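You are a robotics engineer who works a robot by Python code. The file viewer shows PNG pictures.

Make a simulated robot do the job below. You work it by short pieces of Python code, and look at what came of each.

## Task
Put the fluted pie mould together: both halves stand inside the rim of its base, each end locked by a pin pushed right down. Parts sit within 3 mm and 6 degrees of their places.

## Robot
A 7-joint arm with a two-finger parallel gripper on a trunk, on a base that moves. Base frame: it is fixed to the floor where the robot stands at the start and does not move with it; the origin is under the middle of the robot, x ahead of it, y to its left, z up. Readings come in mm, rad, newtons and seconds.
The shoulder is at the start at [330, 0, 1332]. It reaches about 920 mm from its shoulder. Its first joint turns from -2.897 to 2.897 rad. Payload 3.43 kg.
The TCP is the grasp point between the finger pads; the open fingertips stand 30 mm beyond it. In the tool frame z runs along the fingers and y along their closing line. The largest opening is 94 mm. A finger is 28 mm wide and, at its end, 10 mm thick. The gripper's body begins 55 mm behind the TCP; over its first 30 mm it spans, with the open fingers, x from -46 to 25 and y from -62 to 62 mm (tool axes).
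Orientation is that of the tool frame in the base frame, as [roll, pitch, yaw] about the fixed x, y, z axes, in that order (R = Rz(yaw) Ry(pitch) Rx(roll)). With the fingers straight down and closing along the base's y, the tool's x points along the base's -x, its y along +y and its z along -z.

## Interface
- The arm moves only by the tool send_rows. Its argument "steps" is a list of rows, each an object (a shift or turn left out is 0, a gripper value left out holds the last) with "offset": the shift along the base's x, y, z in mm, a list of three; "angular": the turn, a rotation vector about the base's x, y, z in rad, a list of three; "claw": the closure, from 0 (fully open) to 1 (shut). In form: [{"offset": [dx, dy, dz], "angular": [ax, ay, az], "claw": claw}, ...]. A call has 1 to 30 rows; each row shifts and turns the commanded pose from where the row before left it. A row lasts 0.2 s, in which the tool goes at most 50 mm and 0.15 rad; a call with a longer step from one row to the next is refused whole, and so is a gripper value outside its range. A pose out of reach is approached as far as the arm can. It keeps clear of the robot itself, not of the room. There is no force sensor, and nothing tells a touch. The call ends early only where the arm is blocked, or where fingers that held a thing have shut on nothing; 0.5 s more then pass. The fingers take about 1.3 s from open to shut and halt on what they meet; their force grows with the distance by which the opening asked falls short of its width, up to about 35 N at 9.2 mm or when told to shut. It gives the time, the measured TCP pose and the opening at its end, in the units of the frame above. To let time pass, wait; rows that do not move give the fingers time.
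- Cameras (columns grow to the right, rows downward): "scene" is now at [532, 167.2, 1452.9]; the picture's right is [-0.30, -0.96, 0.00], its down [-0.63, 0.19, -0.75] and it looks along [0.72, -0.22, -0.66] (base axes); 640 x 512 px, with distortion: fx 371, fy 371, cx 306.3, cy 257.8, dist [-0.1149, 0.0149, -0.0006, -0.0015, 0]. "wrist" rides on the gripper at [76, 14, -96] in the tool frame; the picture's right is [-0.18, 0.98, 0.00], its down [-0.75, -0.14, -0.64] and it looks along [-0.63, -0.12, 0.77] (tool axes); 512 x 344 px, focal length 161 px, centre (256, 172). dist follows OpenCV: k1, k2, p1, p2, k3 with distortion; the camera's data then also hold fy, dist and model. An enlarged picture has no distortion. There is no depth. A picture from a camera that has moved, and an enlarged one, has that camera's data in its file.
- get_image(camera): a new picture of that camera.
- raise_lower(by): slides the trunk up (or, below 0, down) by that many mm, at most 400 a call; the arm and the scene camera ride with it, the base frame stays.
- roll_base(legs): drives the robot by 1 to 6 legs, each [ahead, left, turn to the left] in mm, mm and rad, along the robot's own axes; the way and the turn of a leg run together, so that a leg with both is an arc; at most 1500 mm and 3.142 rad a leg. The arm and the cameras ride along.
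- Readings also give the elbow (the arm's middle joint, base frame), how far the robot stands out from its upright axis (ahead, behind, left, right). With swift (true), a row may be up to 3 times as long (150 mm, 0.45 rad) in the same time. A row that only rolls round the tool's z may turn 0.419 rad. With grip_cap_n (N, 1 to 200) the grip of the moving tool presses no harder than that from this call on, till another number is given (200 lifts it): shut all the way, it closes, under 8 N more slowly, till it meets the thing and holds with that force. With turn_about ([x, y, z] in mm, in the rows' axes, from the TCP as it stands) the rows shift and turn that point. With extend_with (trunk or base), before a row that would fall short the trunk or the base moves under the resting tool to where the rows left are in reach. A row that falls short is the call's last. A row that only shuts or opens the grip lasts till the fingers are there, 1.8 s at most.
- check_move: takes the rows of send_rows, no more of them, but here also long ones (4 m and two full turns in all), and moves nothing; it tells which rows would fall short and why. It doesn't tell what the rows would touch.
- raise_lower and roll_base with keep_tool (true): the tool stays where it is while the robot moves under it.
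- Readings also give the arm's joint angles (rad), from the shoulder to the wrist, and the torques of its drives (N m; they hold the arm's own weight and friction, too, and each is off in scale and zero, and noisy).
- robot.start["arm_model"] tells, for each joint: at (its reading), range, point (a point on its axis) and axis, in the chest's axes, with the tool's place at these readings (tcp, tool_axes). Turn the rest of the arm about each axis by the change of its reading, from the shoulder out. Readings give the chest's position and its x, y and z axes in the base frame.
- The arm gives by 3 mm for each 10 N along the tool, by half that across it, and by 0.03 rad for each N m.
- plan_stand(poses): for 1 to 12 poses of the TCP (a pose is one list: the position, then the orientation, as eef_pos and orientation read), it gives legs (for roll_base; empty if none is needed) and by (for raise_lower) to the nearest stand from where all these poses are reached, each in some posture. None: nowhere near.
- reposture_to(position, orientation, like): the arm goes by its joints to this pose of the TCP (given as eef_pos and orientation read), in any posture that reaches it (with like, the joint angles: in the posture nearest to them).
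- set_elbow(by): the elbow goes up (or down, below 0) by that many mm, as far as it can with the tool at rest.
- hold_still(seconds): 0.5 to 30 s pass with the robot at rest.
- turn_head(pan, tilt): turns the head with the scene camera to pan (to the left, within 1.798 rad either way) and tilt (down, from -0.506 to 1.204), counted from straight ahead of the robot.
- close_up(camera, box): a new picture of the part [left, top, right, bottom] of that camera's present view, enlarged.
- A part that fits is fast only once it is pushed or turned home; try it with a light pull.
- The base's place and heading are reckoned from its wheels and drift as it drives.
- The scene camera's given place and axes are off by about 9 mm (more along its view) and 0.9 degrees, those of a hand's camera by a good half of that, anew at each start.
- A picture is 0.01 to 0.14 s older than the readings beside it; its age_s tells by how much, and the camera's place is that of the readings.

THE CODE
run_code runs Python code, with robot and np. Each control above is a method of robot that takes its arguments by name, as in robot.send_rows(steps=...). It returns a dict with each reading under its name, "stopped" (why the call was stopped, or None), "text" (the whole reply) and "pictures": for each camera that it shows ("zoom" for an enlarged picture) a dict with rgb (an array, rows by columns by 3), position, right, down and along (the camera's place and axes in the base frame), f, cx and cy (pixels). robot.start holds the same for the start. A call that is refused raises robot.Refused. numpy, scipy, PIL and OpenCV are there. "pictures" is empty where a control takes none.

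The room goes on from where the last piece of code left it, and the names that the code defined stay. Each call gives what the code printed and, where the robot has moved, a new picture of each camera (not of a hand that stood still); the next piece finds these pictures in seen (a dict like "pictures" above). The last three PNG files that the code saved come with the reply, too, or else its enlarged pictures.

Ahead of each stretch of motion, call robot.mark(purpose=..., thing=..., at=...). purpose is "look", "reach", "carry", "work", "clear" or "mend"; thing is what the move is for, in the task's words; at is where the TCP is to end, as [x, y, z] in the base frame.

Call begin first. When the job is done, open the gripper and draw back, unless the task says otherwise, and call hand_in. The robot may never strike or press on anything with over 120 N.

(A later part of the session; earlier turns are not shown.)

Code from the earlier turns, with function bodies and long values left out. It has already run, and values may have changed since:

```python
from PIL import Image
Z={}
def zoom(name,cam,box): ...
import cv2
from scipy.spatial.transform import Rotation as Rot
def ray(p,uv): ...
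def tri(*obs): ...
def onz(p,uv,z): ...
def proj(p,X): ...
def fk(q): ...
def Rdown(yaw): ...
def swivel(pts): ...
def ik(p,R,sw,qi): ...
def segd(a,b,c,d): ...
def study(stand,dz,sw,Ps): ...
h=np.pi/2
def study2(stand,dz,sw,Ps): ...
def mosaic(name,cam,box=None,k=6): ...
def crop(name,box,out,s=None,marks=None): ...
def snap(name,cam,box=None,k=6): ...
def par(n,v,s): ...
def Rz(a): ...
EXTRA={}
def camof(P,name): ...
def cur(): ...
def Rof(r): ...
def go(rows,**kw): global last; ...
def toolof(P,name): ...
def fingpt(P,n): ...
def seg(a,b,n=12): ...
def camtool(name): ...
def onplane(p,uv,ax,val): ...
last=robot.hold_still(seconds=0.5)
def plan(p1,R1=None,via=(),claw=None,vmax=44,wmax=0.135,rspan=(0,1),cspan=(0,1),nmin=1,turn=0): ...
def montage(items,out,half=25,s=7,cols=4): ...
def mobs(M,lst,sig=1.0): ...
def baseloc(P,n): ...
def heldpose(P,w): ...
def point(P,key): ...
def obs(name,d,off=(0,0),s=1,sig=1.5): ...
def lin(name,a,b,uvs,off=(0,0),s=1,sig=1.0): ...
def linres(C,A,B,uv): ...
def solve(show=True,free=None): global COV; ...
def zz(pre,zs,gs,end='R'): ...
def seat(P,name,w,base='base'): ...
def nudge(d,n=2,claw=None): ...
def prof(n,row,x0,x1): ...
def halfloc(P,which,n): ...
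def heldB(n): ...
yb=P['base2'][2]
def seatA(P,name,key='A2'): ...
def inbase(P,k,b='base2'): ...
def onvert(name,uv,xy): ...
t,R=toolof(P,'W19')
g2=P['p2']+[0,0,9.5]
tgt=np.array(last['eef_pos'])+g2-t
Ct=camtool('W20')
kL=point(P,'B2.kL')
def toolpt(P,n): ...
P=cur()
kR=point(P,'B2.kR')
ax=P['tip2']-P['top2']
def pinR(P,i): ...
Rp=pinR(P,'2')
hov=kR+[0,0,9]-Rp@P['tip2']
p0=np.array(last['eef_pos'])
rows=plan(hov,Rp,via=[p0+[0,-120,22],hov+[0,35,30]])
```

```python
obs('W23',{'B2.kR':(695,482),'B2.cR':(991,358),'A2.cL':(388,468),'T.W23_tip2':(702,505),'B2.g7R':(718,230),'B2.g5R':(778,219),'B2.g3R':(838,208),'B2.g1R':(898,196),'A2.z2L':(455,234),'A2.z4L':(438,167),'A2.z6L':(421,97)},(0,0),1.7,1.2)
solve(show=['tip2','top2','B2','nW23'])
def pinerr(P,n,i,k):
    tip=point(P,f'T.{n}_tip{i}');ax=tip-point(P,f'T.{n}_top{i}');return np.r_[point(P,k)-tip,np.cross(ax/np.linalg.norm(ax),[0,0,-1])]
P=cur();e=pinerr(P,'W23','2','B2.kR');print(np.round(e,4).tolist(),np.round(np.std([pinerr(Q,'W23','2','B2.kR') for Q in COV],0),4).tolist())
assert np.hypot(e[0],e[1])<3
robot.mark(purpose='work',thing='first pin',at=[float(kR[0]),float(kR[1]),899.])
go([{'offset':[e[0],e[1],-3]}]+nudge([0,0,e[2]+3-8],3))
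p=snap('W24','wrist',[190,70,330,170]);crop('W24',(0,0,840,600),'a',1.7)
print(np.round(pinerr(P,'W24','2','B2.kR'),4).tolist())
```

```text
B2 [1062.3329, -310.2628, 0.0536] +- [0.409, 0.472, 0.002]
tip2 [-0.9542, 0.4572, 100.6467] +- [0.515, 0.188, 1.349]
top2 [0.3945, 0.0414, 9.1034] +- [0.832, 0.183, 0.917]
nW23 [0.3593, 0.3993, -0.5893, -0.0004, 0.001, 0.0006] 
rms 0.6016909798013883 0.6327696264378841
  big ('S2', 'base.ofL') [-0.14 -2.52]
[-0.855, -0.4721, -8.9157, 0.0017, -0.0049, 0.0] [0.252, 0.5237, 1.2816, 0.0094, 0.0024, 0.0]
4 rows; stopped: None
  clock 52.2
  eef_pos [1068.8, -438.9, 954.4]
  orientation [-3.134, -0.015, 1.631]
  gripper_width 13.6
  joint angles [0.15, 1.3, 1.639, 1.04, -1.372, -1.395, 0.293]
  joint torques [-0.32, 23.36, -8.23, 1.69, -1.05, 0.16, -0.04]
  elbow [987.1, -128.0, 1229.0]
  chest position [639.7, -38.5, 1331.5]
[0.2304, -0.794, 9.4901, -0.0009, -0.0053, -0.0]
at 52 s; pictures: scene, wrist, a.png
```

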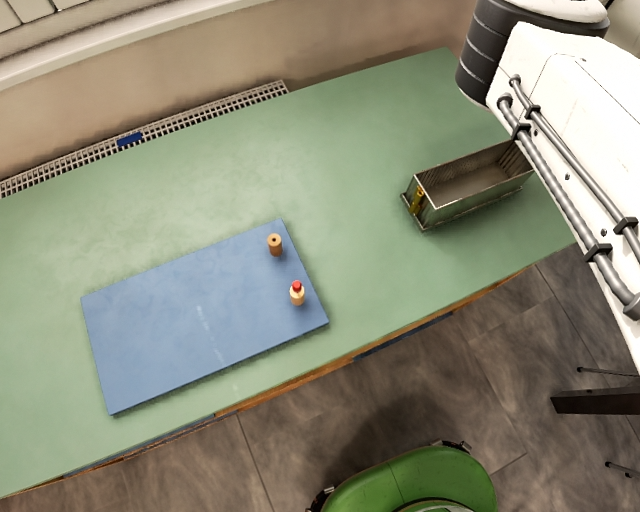

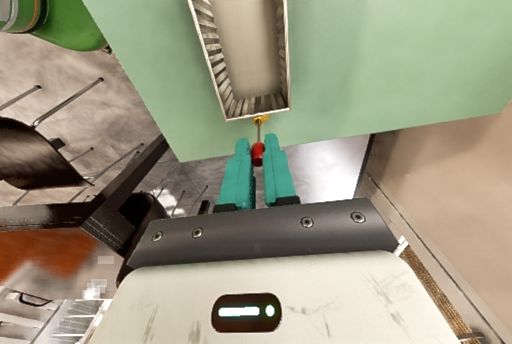

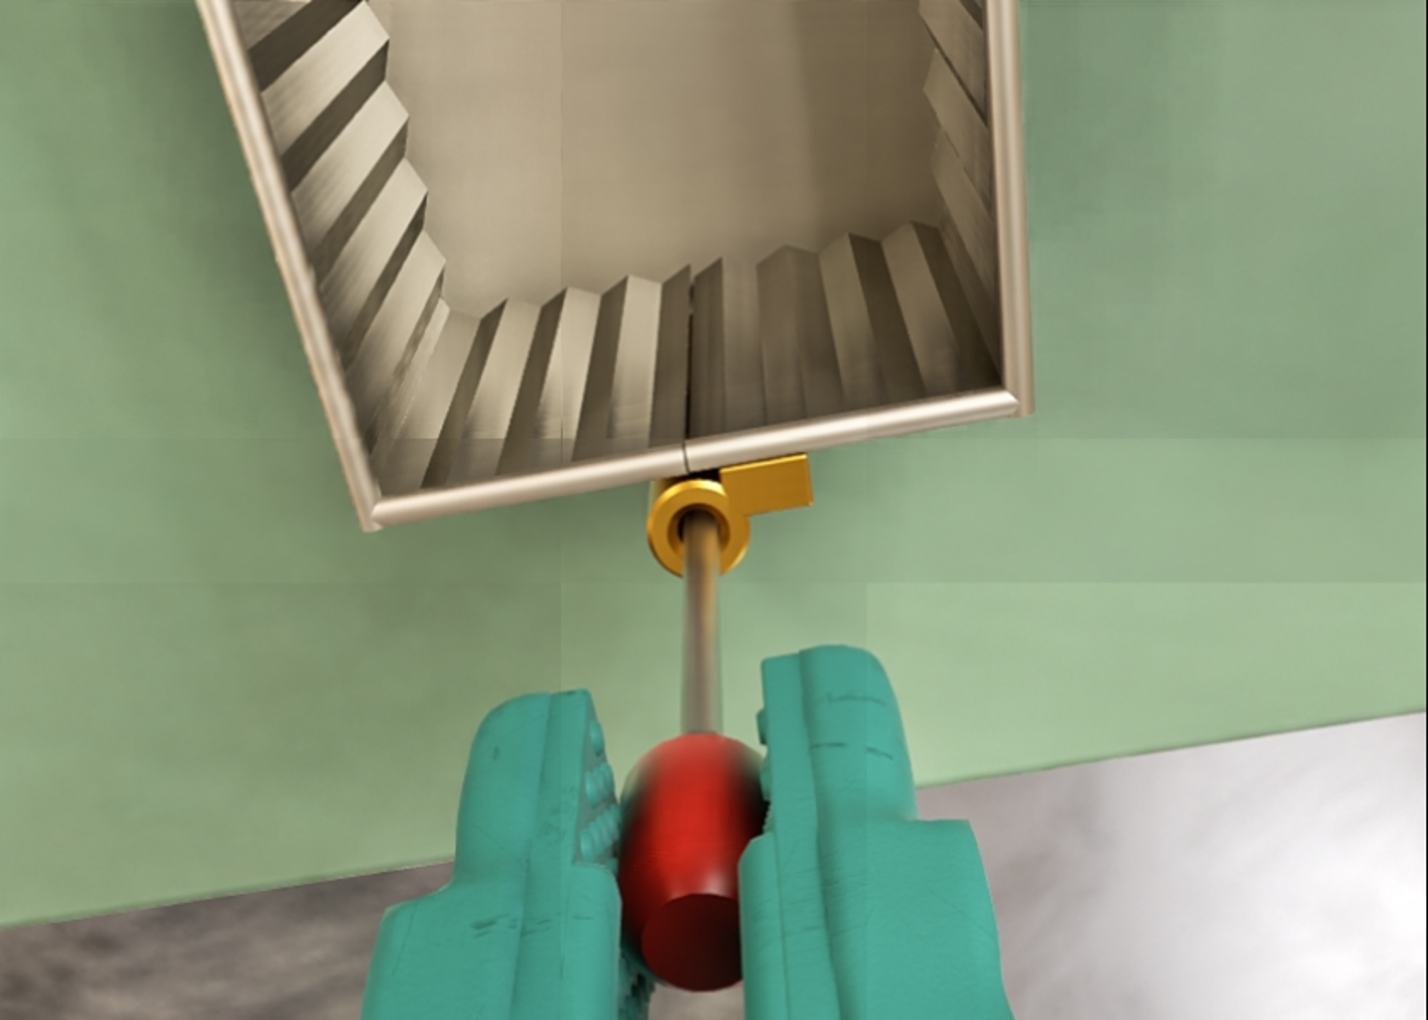

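```python
dz=[-6,-9,-9,-9,-9,-7,-5,-3.5]
go([{'offset':[-0.04,0,z_]} for z_ in dz])
p=snap('W25','wrist',[190,70,330,170]);crop('W25',(0,0,840,600),'a',1.7)
print(np.round(pinerr(P,'W25','2','B2.kR'),4).tolist())
```

```text
8 rows; stopped: None
  clock 54.1
  eef_pos [1069.4, -439.6, 899.8]
  orientation [-3.133, -0.015, 1.631]
  gripper_width 13.6
  joint angles [0.187, 1.213, 1.642, 0.934, -1.321, -1.325, 0.346]
  joint torques [0.88, 20.46, -6.93, 1.75, -0.68, 0.32, -0.01]
  elbow [970.9, -140.1, 1198.8]
  chest position [639.5, -38.3, 1331.7]
[0.8144, -0.802, 63.5768, -0.0009, -0.0061, -0.0]
at 54 s; pictures: scene, wrist, a.png
```

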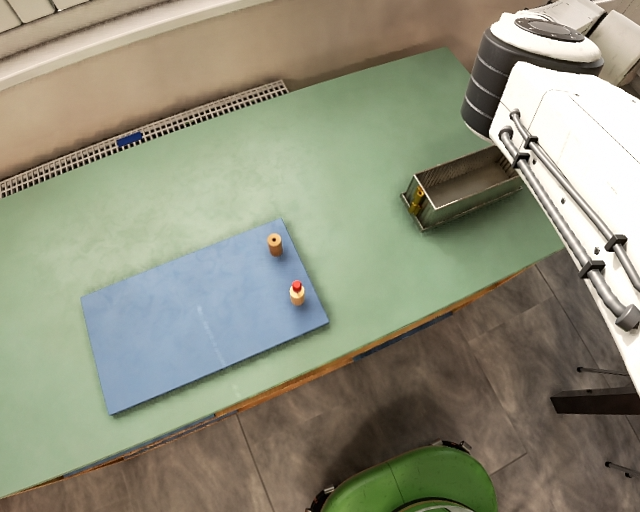

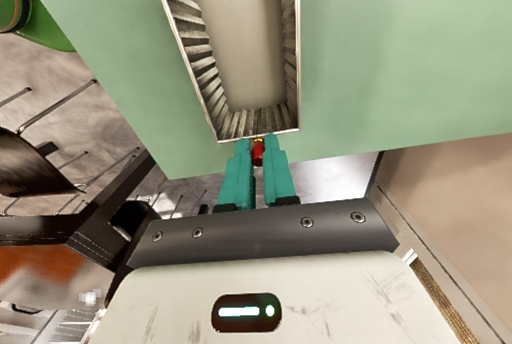

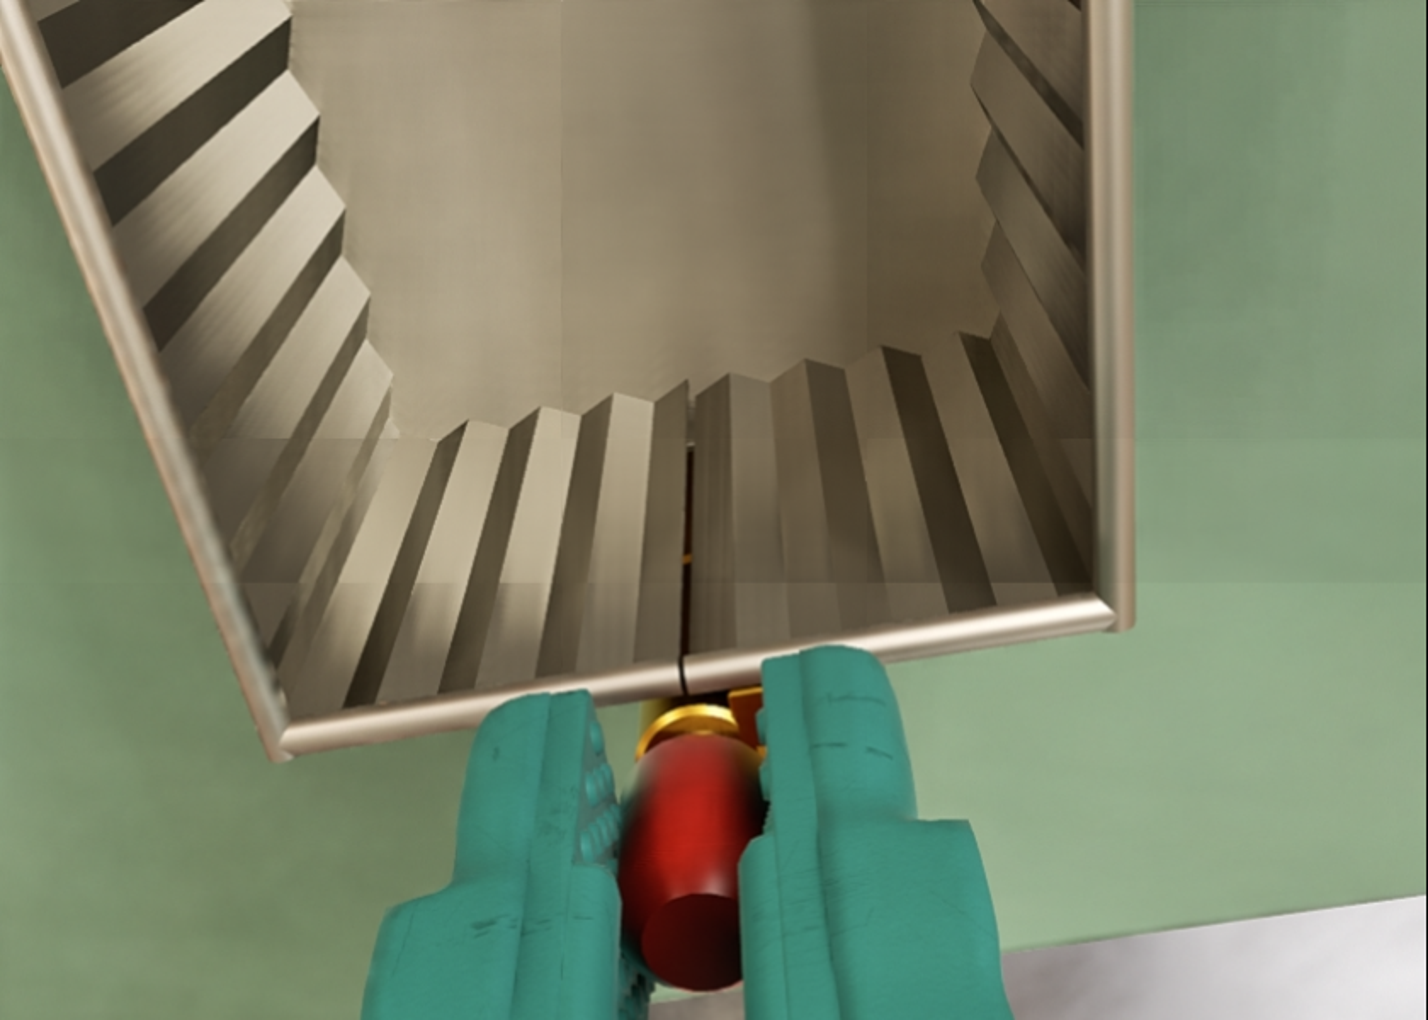

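```python
go(nudge([0,0,-4],2))
p=snap('W26','wrist',[190,70,330,170]);crop('W26',(0,0,840,600),'a',1.7)
print(np.round(pinerr(P,'W26','2','B2.kR'),4).tolist())
def shift(a,b,box):
    x0,y0,x1,y1=box;m=25
    g=lambda n:cv2.cvtColor(Z[n]['rgb'],cv2.COLOR_RGB2GRAY).astype(np.float32)
    A=cv2.resize(g(a)[y0:y1,x0:x1],None,fx=4,fy=4,interpolation=cv2.INTER_CUBIC);B=cv2.resize(np.pad(g(b),m,mode='edge')[y0:y1+2*m,x0:x1+2*m],None,fx=4,fy=4,interpolation=cv2.INTER_CUBIC)
    _,v,_,l=cv2.minMaxLoc(cv2.matchTemplate(B,A,cv2.TM_CCOEFF_NORMED));return l[0]/4-m,l[1]/4-m,round(v,3)
boxesR={'cornerB':(630,335,690,385),'cornerA':(140,410,200,460),'floor':(380,200,450,245),'pintop':(385,515,430,570)}
for k,b in boxesR.items():print(k,shift('W25','W26',b))
```

```text
2 rows; stopped: None
  clock 54.6
  eef_pos [1069.4, -439.6, 899.7]
  orientation [-3.133, -0.015, 1.631]
  gripper_width 13.6
  joint angles [0.187, 1.213, 1.641, 0.932, -1.321, -1.323, 0.347]
  joint torques [0.12, 18.05, -4.7, 0.51, -0.28, 0.43, -0.01]
  elbow [970.9, -140.1, 1198.8]
  chest position [639.3, -38.3, 1331.8]
[0.7511, -0.636, 63.6123, -0.0, -0.0062, -0.0]
cornerB (-0.25, 0.0, 0.993)
cornerA (0.25, 0.0, 0.992)
floor (-0.25, 0.0, 0.993)
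pintop (0.0, 0.0, 1.0)
at 55 s; pictures: scene, wrist, a.png
```

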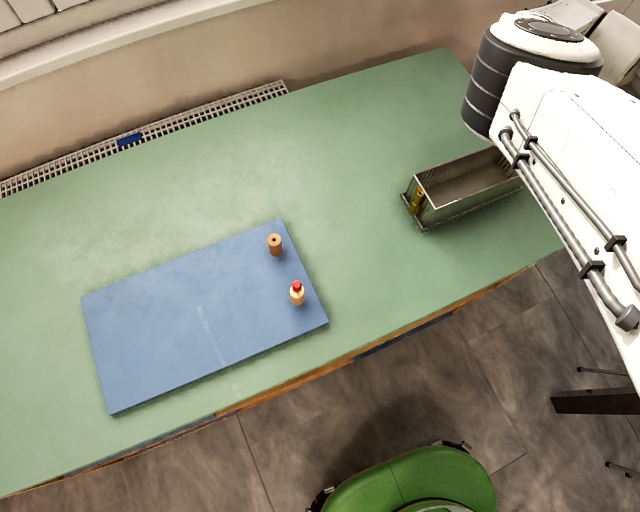

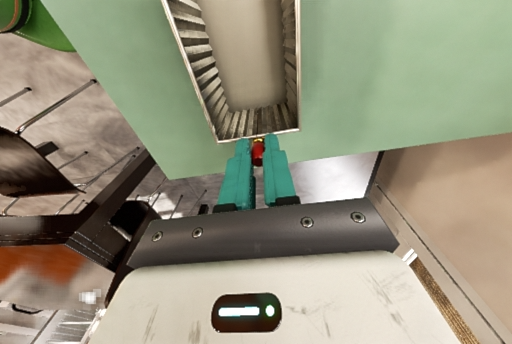

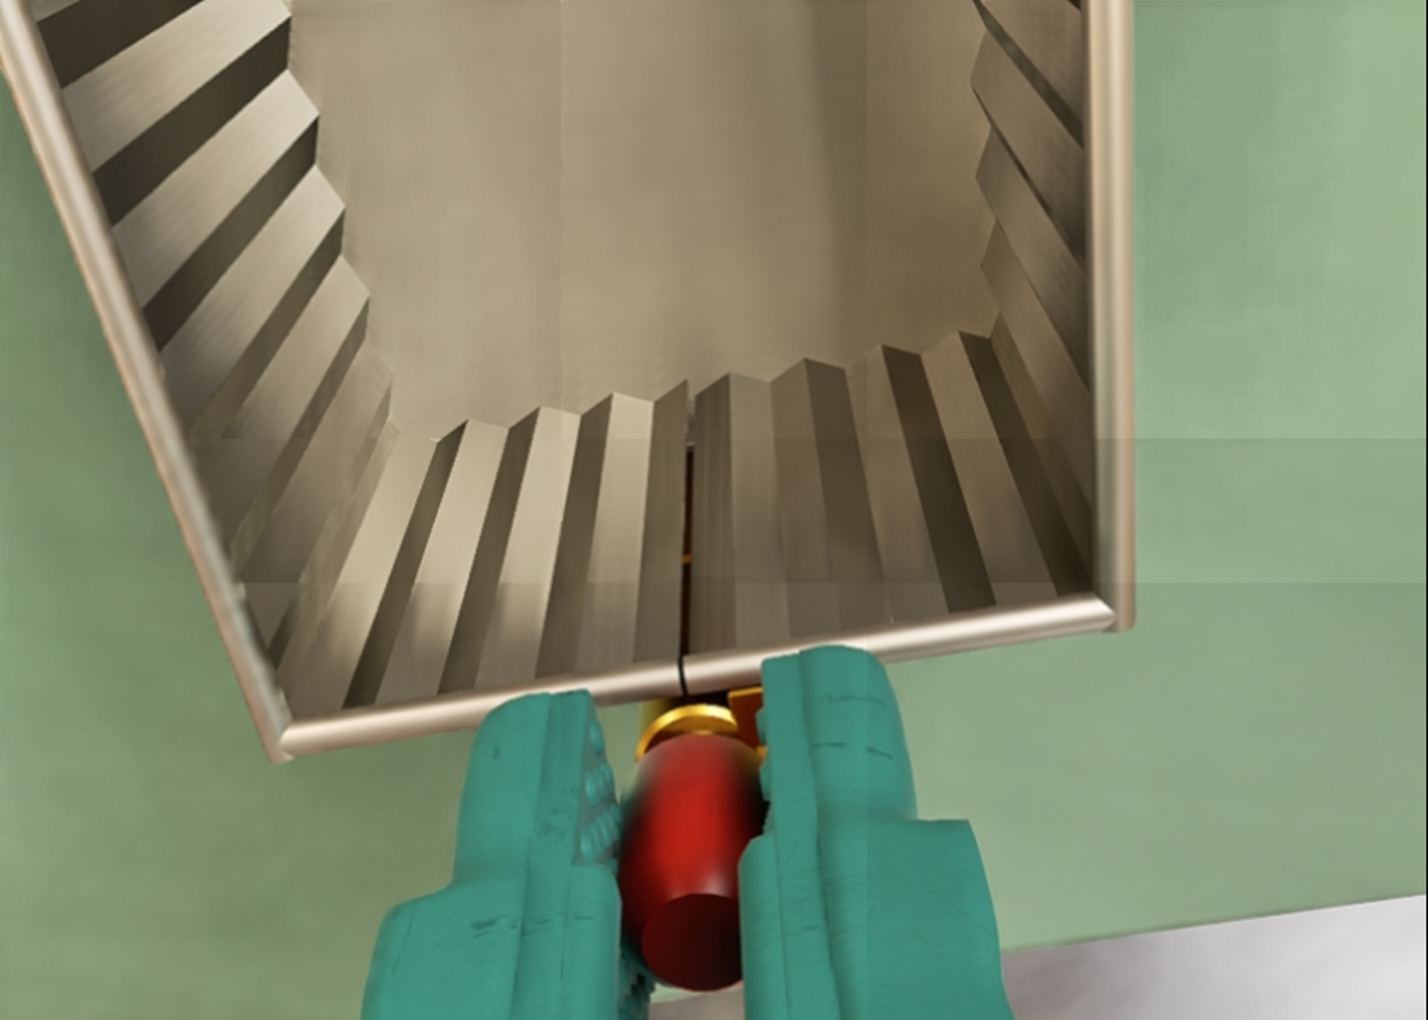

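```python
go([{'offset':[0,0,5]},{'offset':[0,0,3]},{'offset':[0,0,1.2]}])
p=snap('W27','wrist',[190,70,330,170]);crop('W27',(0,0,840,600),'a',1.7)
print(np.round(pinerr(P,'W27','2','B2.kR'),4).tolist())
for k,b in {**boxesR,'table':(700,520,800,560)}.items():print(k,shift('W26','W27',b))
```

```text
3 rows; stopped: None
  clock 55.6
  eef_pos [1068.1, -438.8, 902.2]
  orientation [-3.134, -0.015, 1.631]
  gripper_width 13.6
  joint angles [0.183, 1.23, 1.665, 0.942, -1.347, -1.316, 0.339]
  joint torques [-0.08, 23.58, -8.54, 1.76, -1.04, -0.03, 0.08]
  elbow [977.6, -140.2, 1202.7]
  chest position [640.4, -38.6, 1330.9]
[-0.6948, -0.0288, 60.354, 0.0009, -0.0054, 0.0]
cornerB (-5.0, -7.25, 0.995)
cornerA (2.0, -8.0, 0.981)
floor (-0.75, -3.5, 0.962)
pintop (0.0, 0.0, 1.0)
table (4.0, -7.0, 0.998)
at 56 s; pictures: scene, wrist, a.png
```

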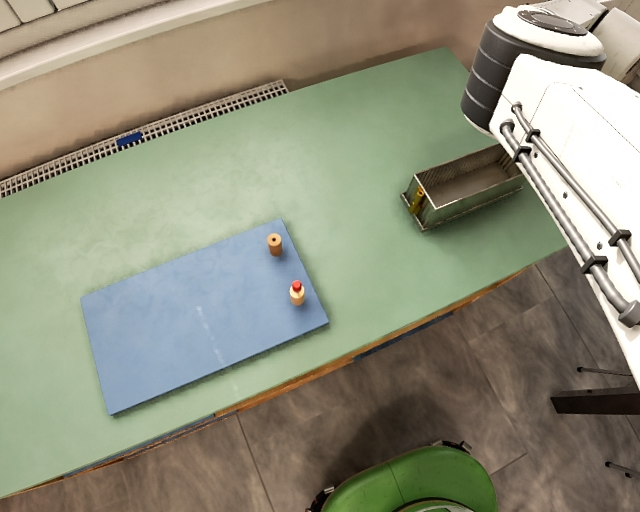

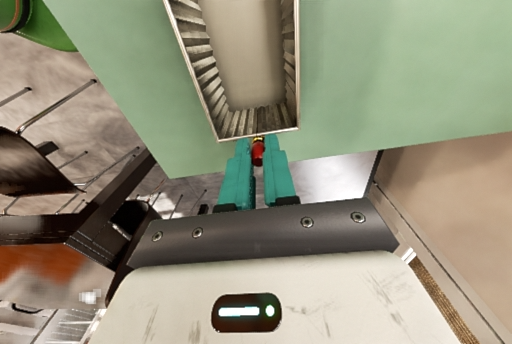

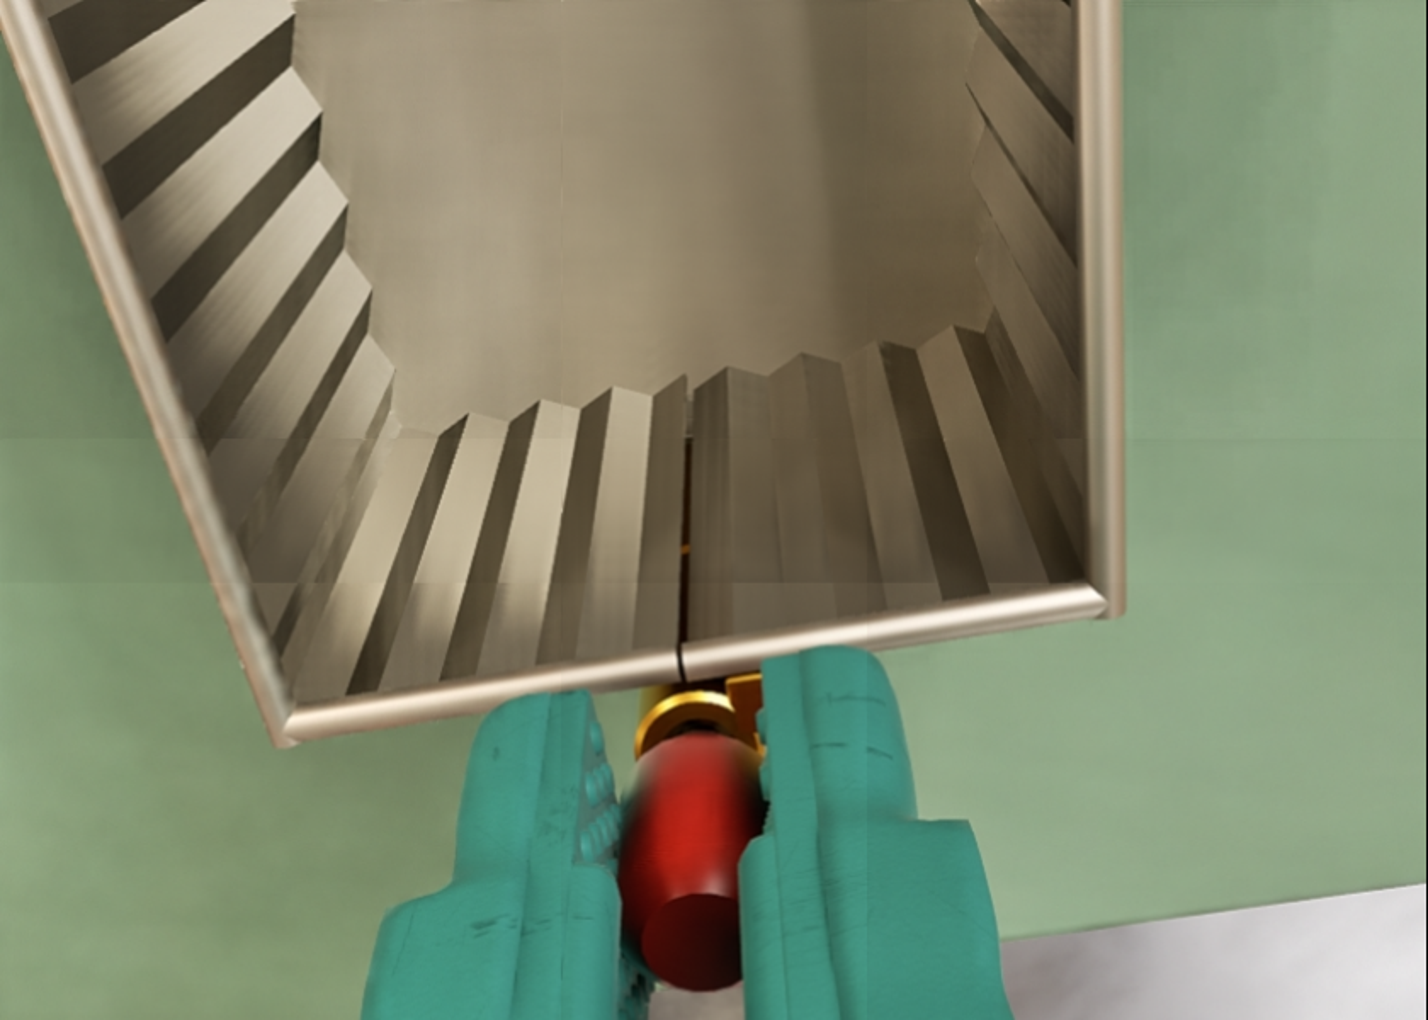

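```python
robot.mark(purpose='work',thing='first pin',at=[float(kR[0]),float(kR[1]),899.])
go([{'offset':[0,0,z_]} for z_ in (7,8,0,-7,-8,-6,-5,-4,-3)])
p=snap('W28','wrist',[190,70,330,170]);crop('W28',(0,0,840,600),'a',1.7)
print(np.round(pinerr(P,'W28','2','B2.kR'),4).tolist())
for k,b in {**boxesR,'table':(700,520,800,560)}.items():print(k,shift('W26','W28',b))
crop('W1',(1420,290,1660,420),'b',5)
p=snap('S28','scene',[390,150,500,240]);Image.fromarray(p['rgb']).save('c.png')
```

```text
9 rows; stopped: None
  clock 57.6
  eef_pos [1069.0, -438.8, 896.3]
  orientation [-3.133, -0.008, 1.63]
  gripper_width 13.6
  joint angles [0.188, 1.211, 1.648, 0.923, -1.328, -1.309, 0.351]
  joint torques [-0.74, 11.73, -0.23, -0.37, 0.47, 0.3, -0.1]
  elbow [971.3, -138.1, 1197.7]
  chest position [638.1, -38.5, 1331.5]
[-0.364, 1.151, 67.1368, 0.008, -0.0039, 0.0]
cornerB (1.0, 10.5, 0.99)
cornerA (-7.75, 5.75, 0.974)
floor (-2.75, -2.5, 0.969)
pintop (-1.0, 14.0, 0.974)
table (-2.25, 0.0, 0.999)
at 58 s; pictures: scene, wrist, a.png, b.png, c.png
```

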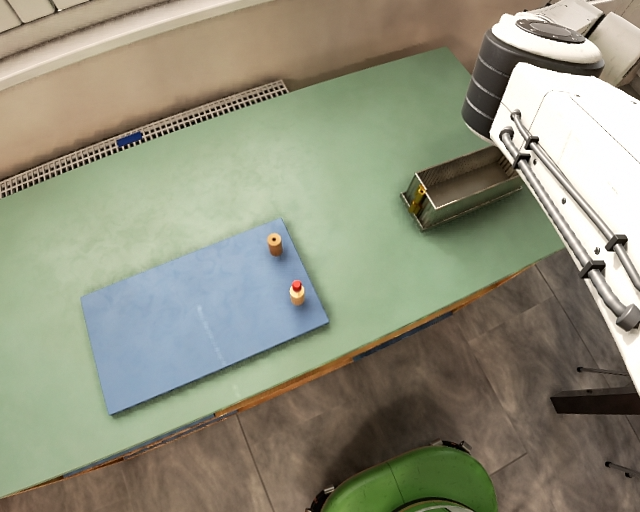

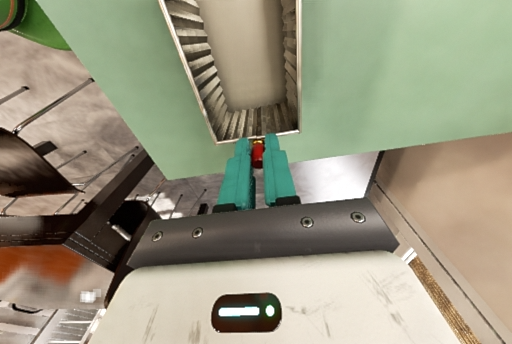

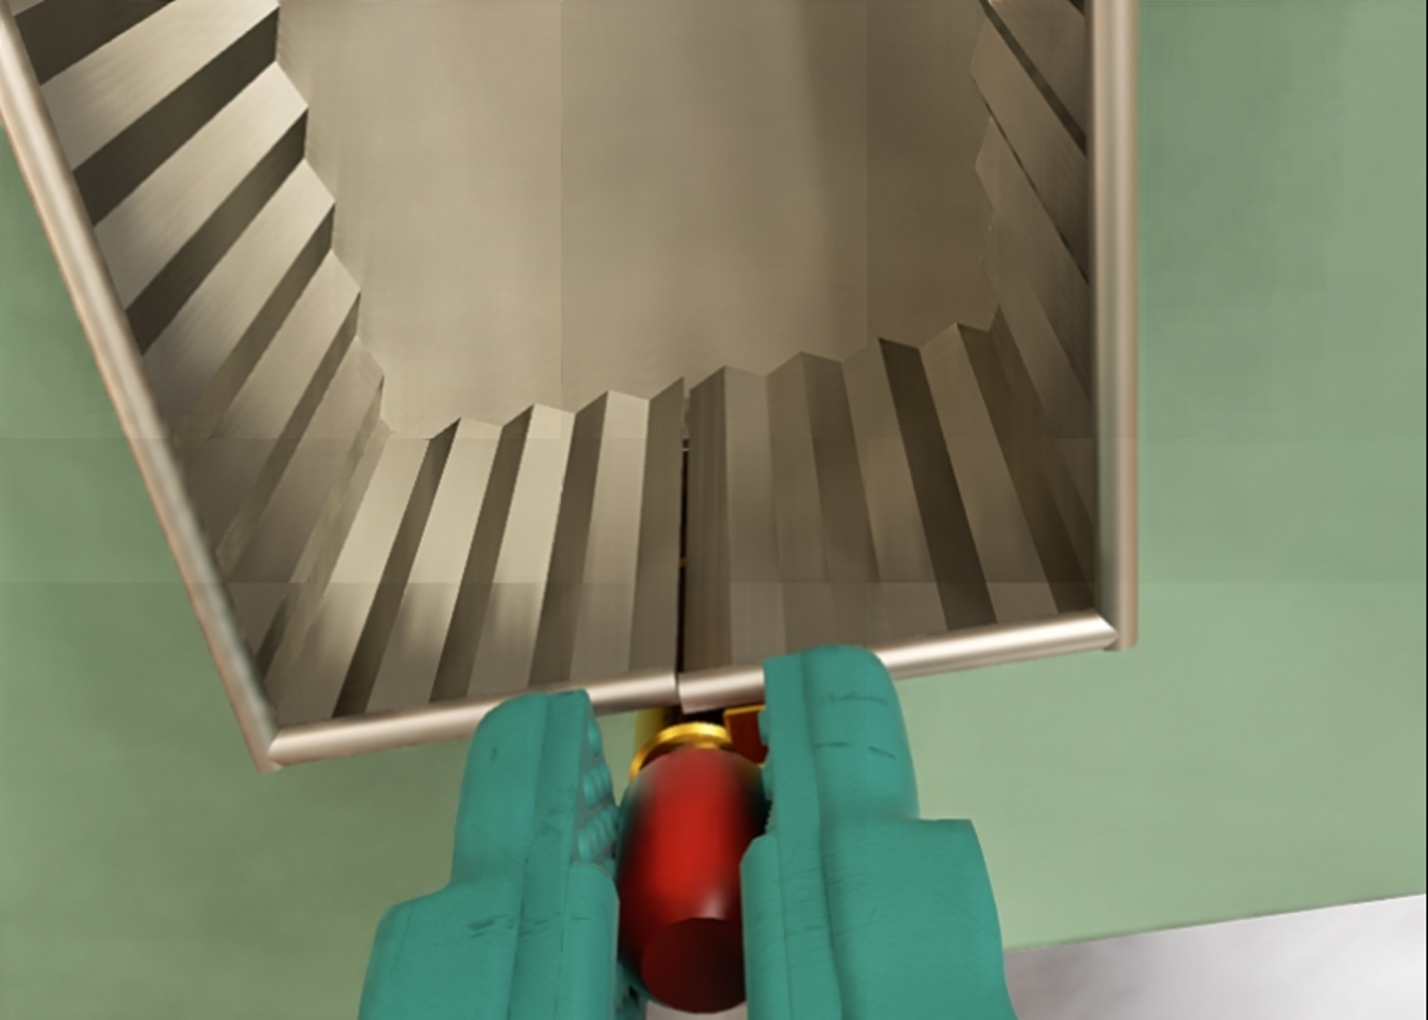

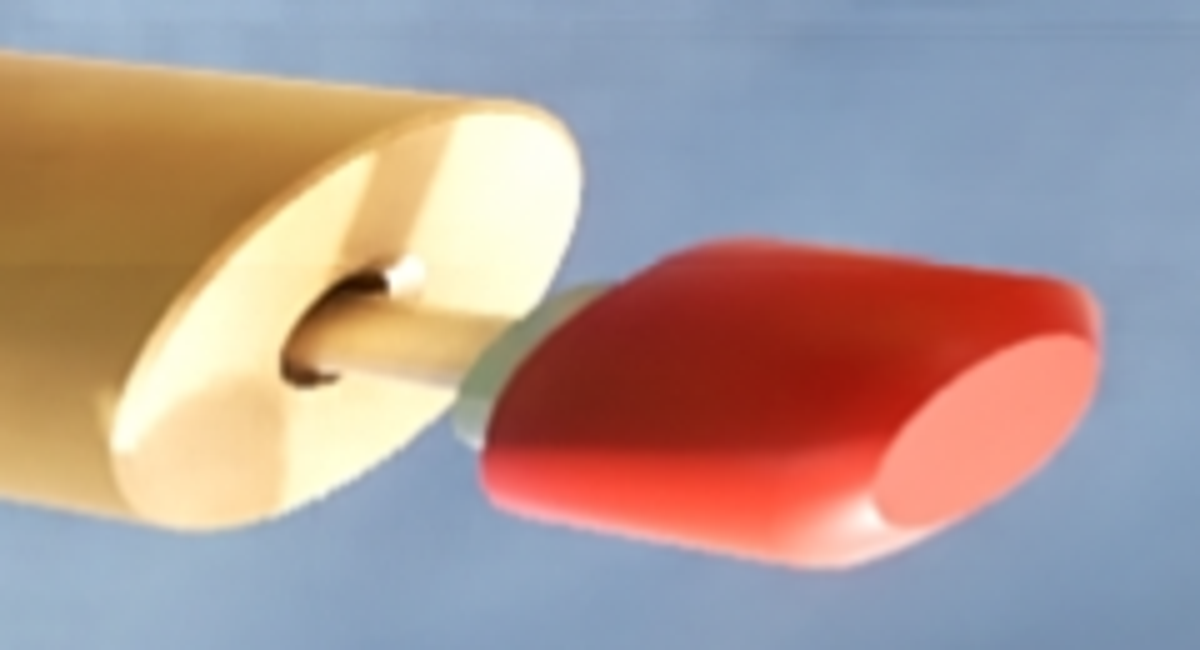

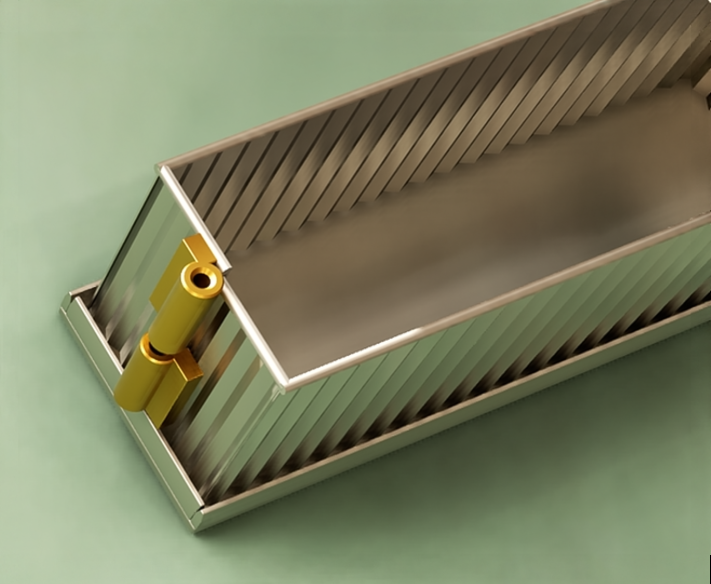

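```python
go([{'offset':[0,0,z_]} for z_ in (2,3,4,3,2.2)])
p=snap('W29','wrist',[190,70,330,170]);crop('W29',(0,0,840,600),'a',1.7)
print(np.round(pinerr(P,'W29','2','B2.kR'),4).tolist())
for k,b in {**boxesR,'table':(700,520,800,560)}.items():print(k,shift('W26','W29',b))
p=snap('S29','scene',[390,150,500,240]);Image.fromarray(p['rgb']).save('c.png')
```

```text
5 rows; stopped: None
  clock 58.9
  eef_pos [1069.8, -437.2, 898.4]
  orientation [-3.132, -0.012, 1.628]
  gripper_width 13.6
  joint angles [0.182, 1.213, 1.644, 0.935, -1.325, -1.319, 0.347]
  joint torques [0.0, 23.59, -7.69, 1.95, -0.98, -0.31, -0.07]
  elbow [974.0, -138.1, 1197.8]
  chest position [640.0, -39.2, 1332.0]
[0.2019, -0.3794, 65.6549, 0.0033, -0.0067, 0.0]
cornerB (-0.25, 2.5, 0.99)
cornerA (-6.25, 0.5, 0.986)
floor (-3.0, -0.75, 0.953)
pintop (-1.0, 14.25, 0.971)
table (-2.0, 4.0, 0.997)
at 59 s; pictures: scene, wrist, a.png, c.png
```

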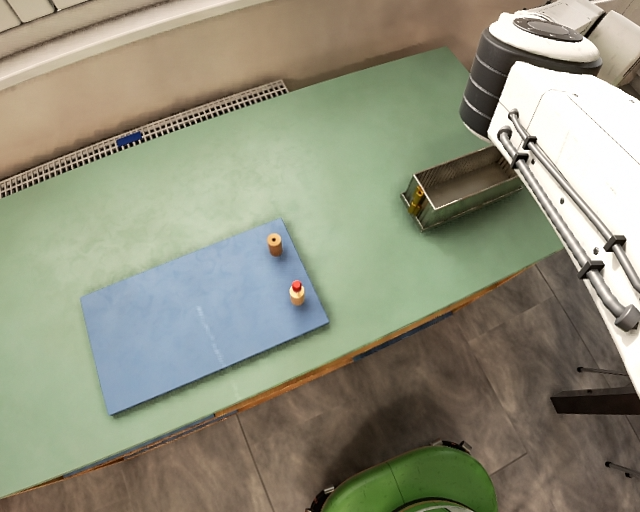

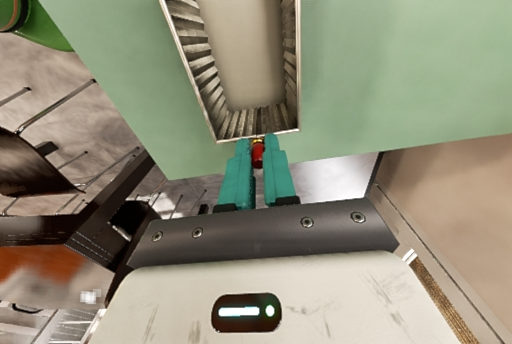

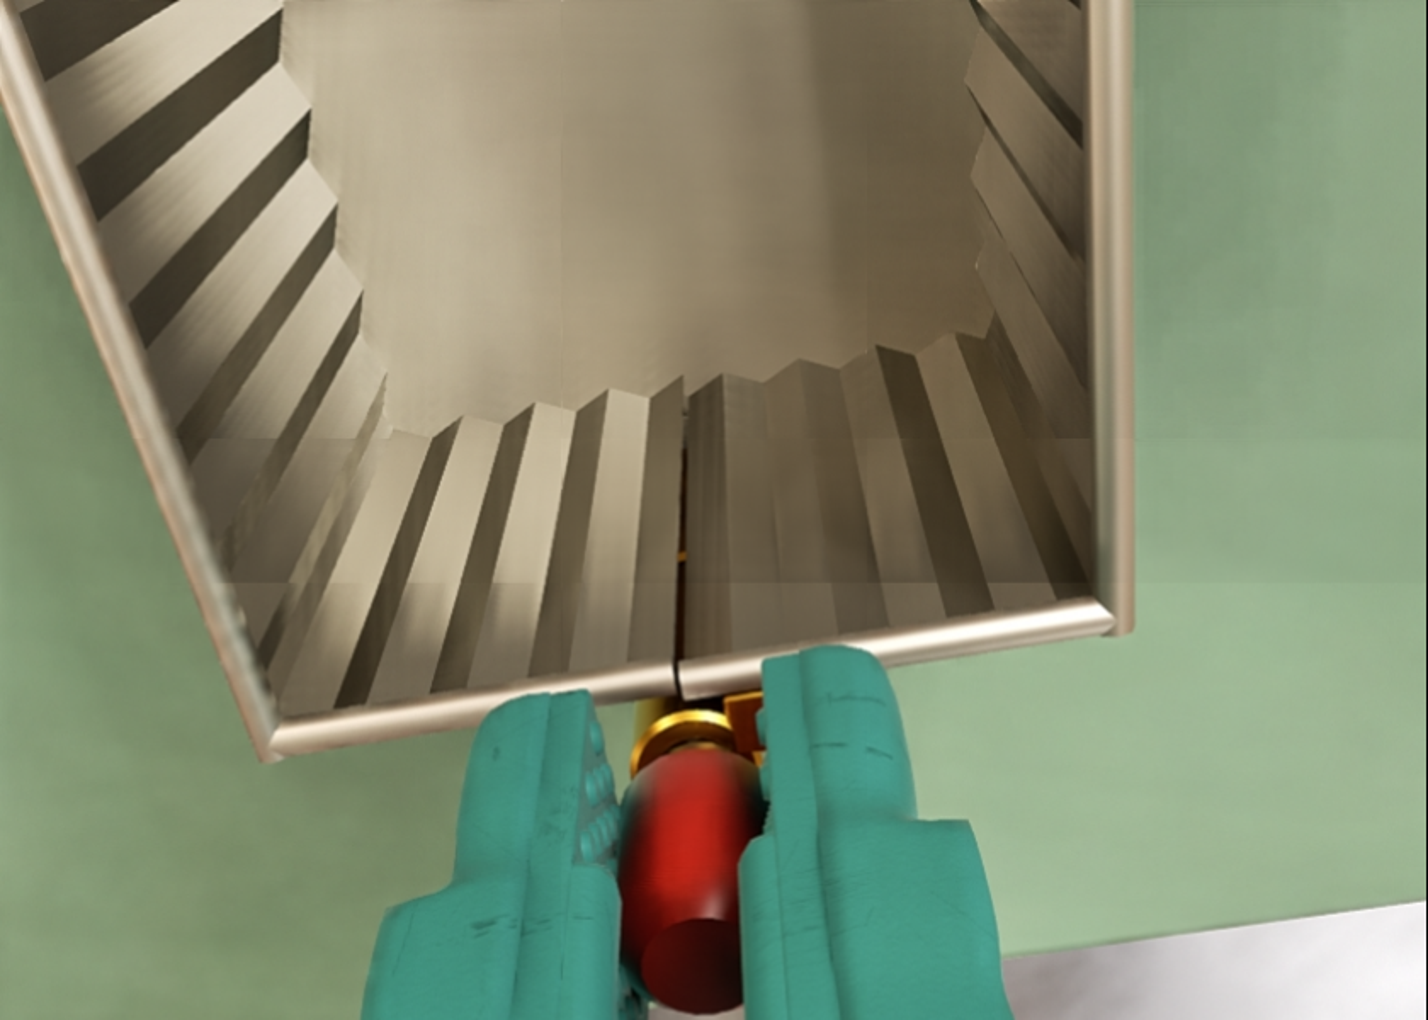

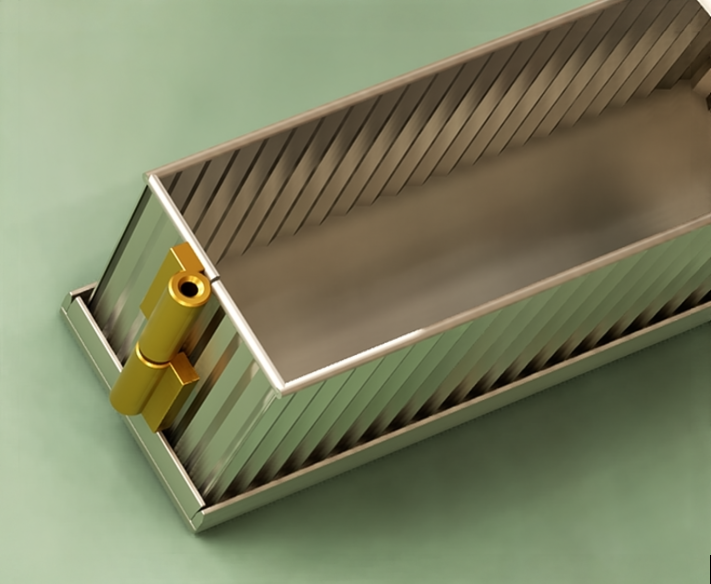

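```python
go([{'offset':[0,0,-2.2]},{'offset':[0,0,-1.6]}])
p0=np.array(last['eef_pos'])
robot.mark(purpose='clear',thing='first pin',at=(p0+[0,0,45]).tolist())
go([{'claw':0.64},{'offset':[0,0,14]},{'offset':[0,0,28]}])
p=snap('W30','wrist',[190,70,330,170]);crop('W30',(0,0,840,600),'a',1.7)
P=cur();g1=P['p1']+[0,0,9.5];p0=np.array(last['eef_pos'])
robot.mark(purpose='reach',thing='second pin',at=g1.tolist())
go(plan(g1+[0,0,40],Rdown(h+yb),via=[p0+[-5,30,22],g1+[8,-50,62]]))
p=snap('W31','wrist',[205,90,310,205]);crop('W31',(0,0,630,690),'b',1.5)
p=snap('S31','scene',[390,115,560,240]);Image.fromarray(p['rgb']).save('c.png')
```

```text
2 rows; stopped: None
  clock 59.5
  eef_pos [1069.6, -437.3, 896.0]
  orientation [-3.133, -0.012, 1.63]
  gripper_width 13.6
  joint angles [0.182, 1.211, 1.646, 0.937, -1.319, -1.316, 0.344]
  joint torques [0.03, 22.2, -7.22, 1.73, -0.92, -0.41, -0.03]
  elbow [970.6, -139.5, 1199.8]
  chest position [640.0, -39.1, 1332.2]
3 rows; stopped: None
  clock 61.2
  eef_pos [1068.7, -437.2, 937.4]
  orientation [-3.136, -0.02, 1.63]
  gripper_width 33.5
  joint angles [0.157, 1.283, 1.658, 1.021, -1.363, -1.368, 0.295]
  joint torques [0.0, 23.12, -8.74, 2.16, -1.18, -0.1, 0.01]
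  elbow [981.2, -130.6, 1222.7]
  chest position [640.2, -38.5, 1331.1]
15 rows; stopped: None
  clock 64.5
  eef_pos [968.4, 81.9, 928.5]
  orientation [-3.141, 0.002, 1.631]
  gripper_width 33.5
  joint angles [-1.325, 1.426, 2.035, 1.96, -1.244, -1.208, 0.78]
  joint torques [-0.36, 17.55, -9.22, 2.78, -1.0, 0.0, -0.08]
  elbow [762.6, 305.2, 1264.4]
  chest position [640.0, -38.2, 1331.2]
at 65 s; pictures: scene, wrist, a.png, b.png, c.png
```

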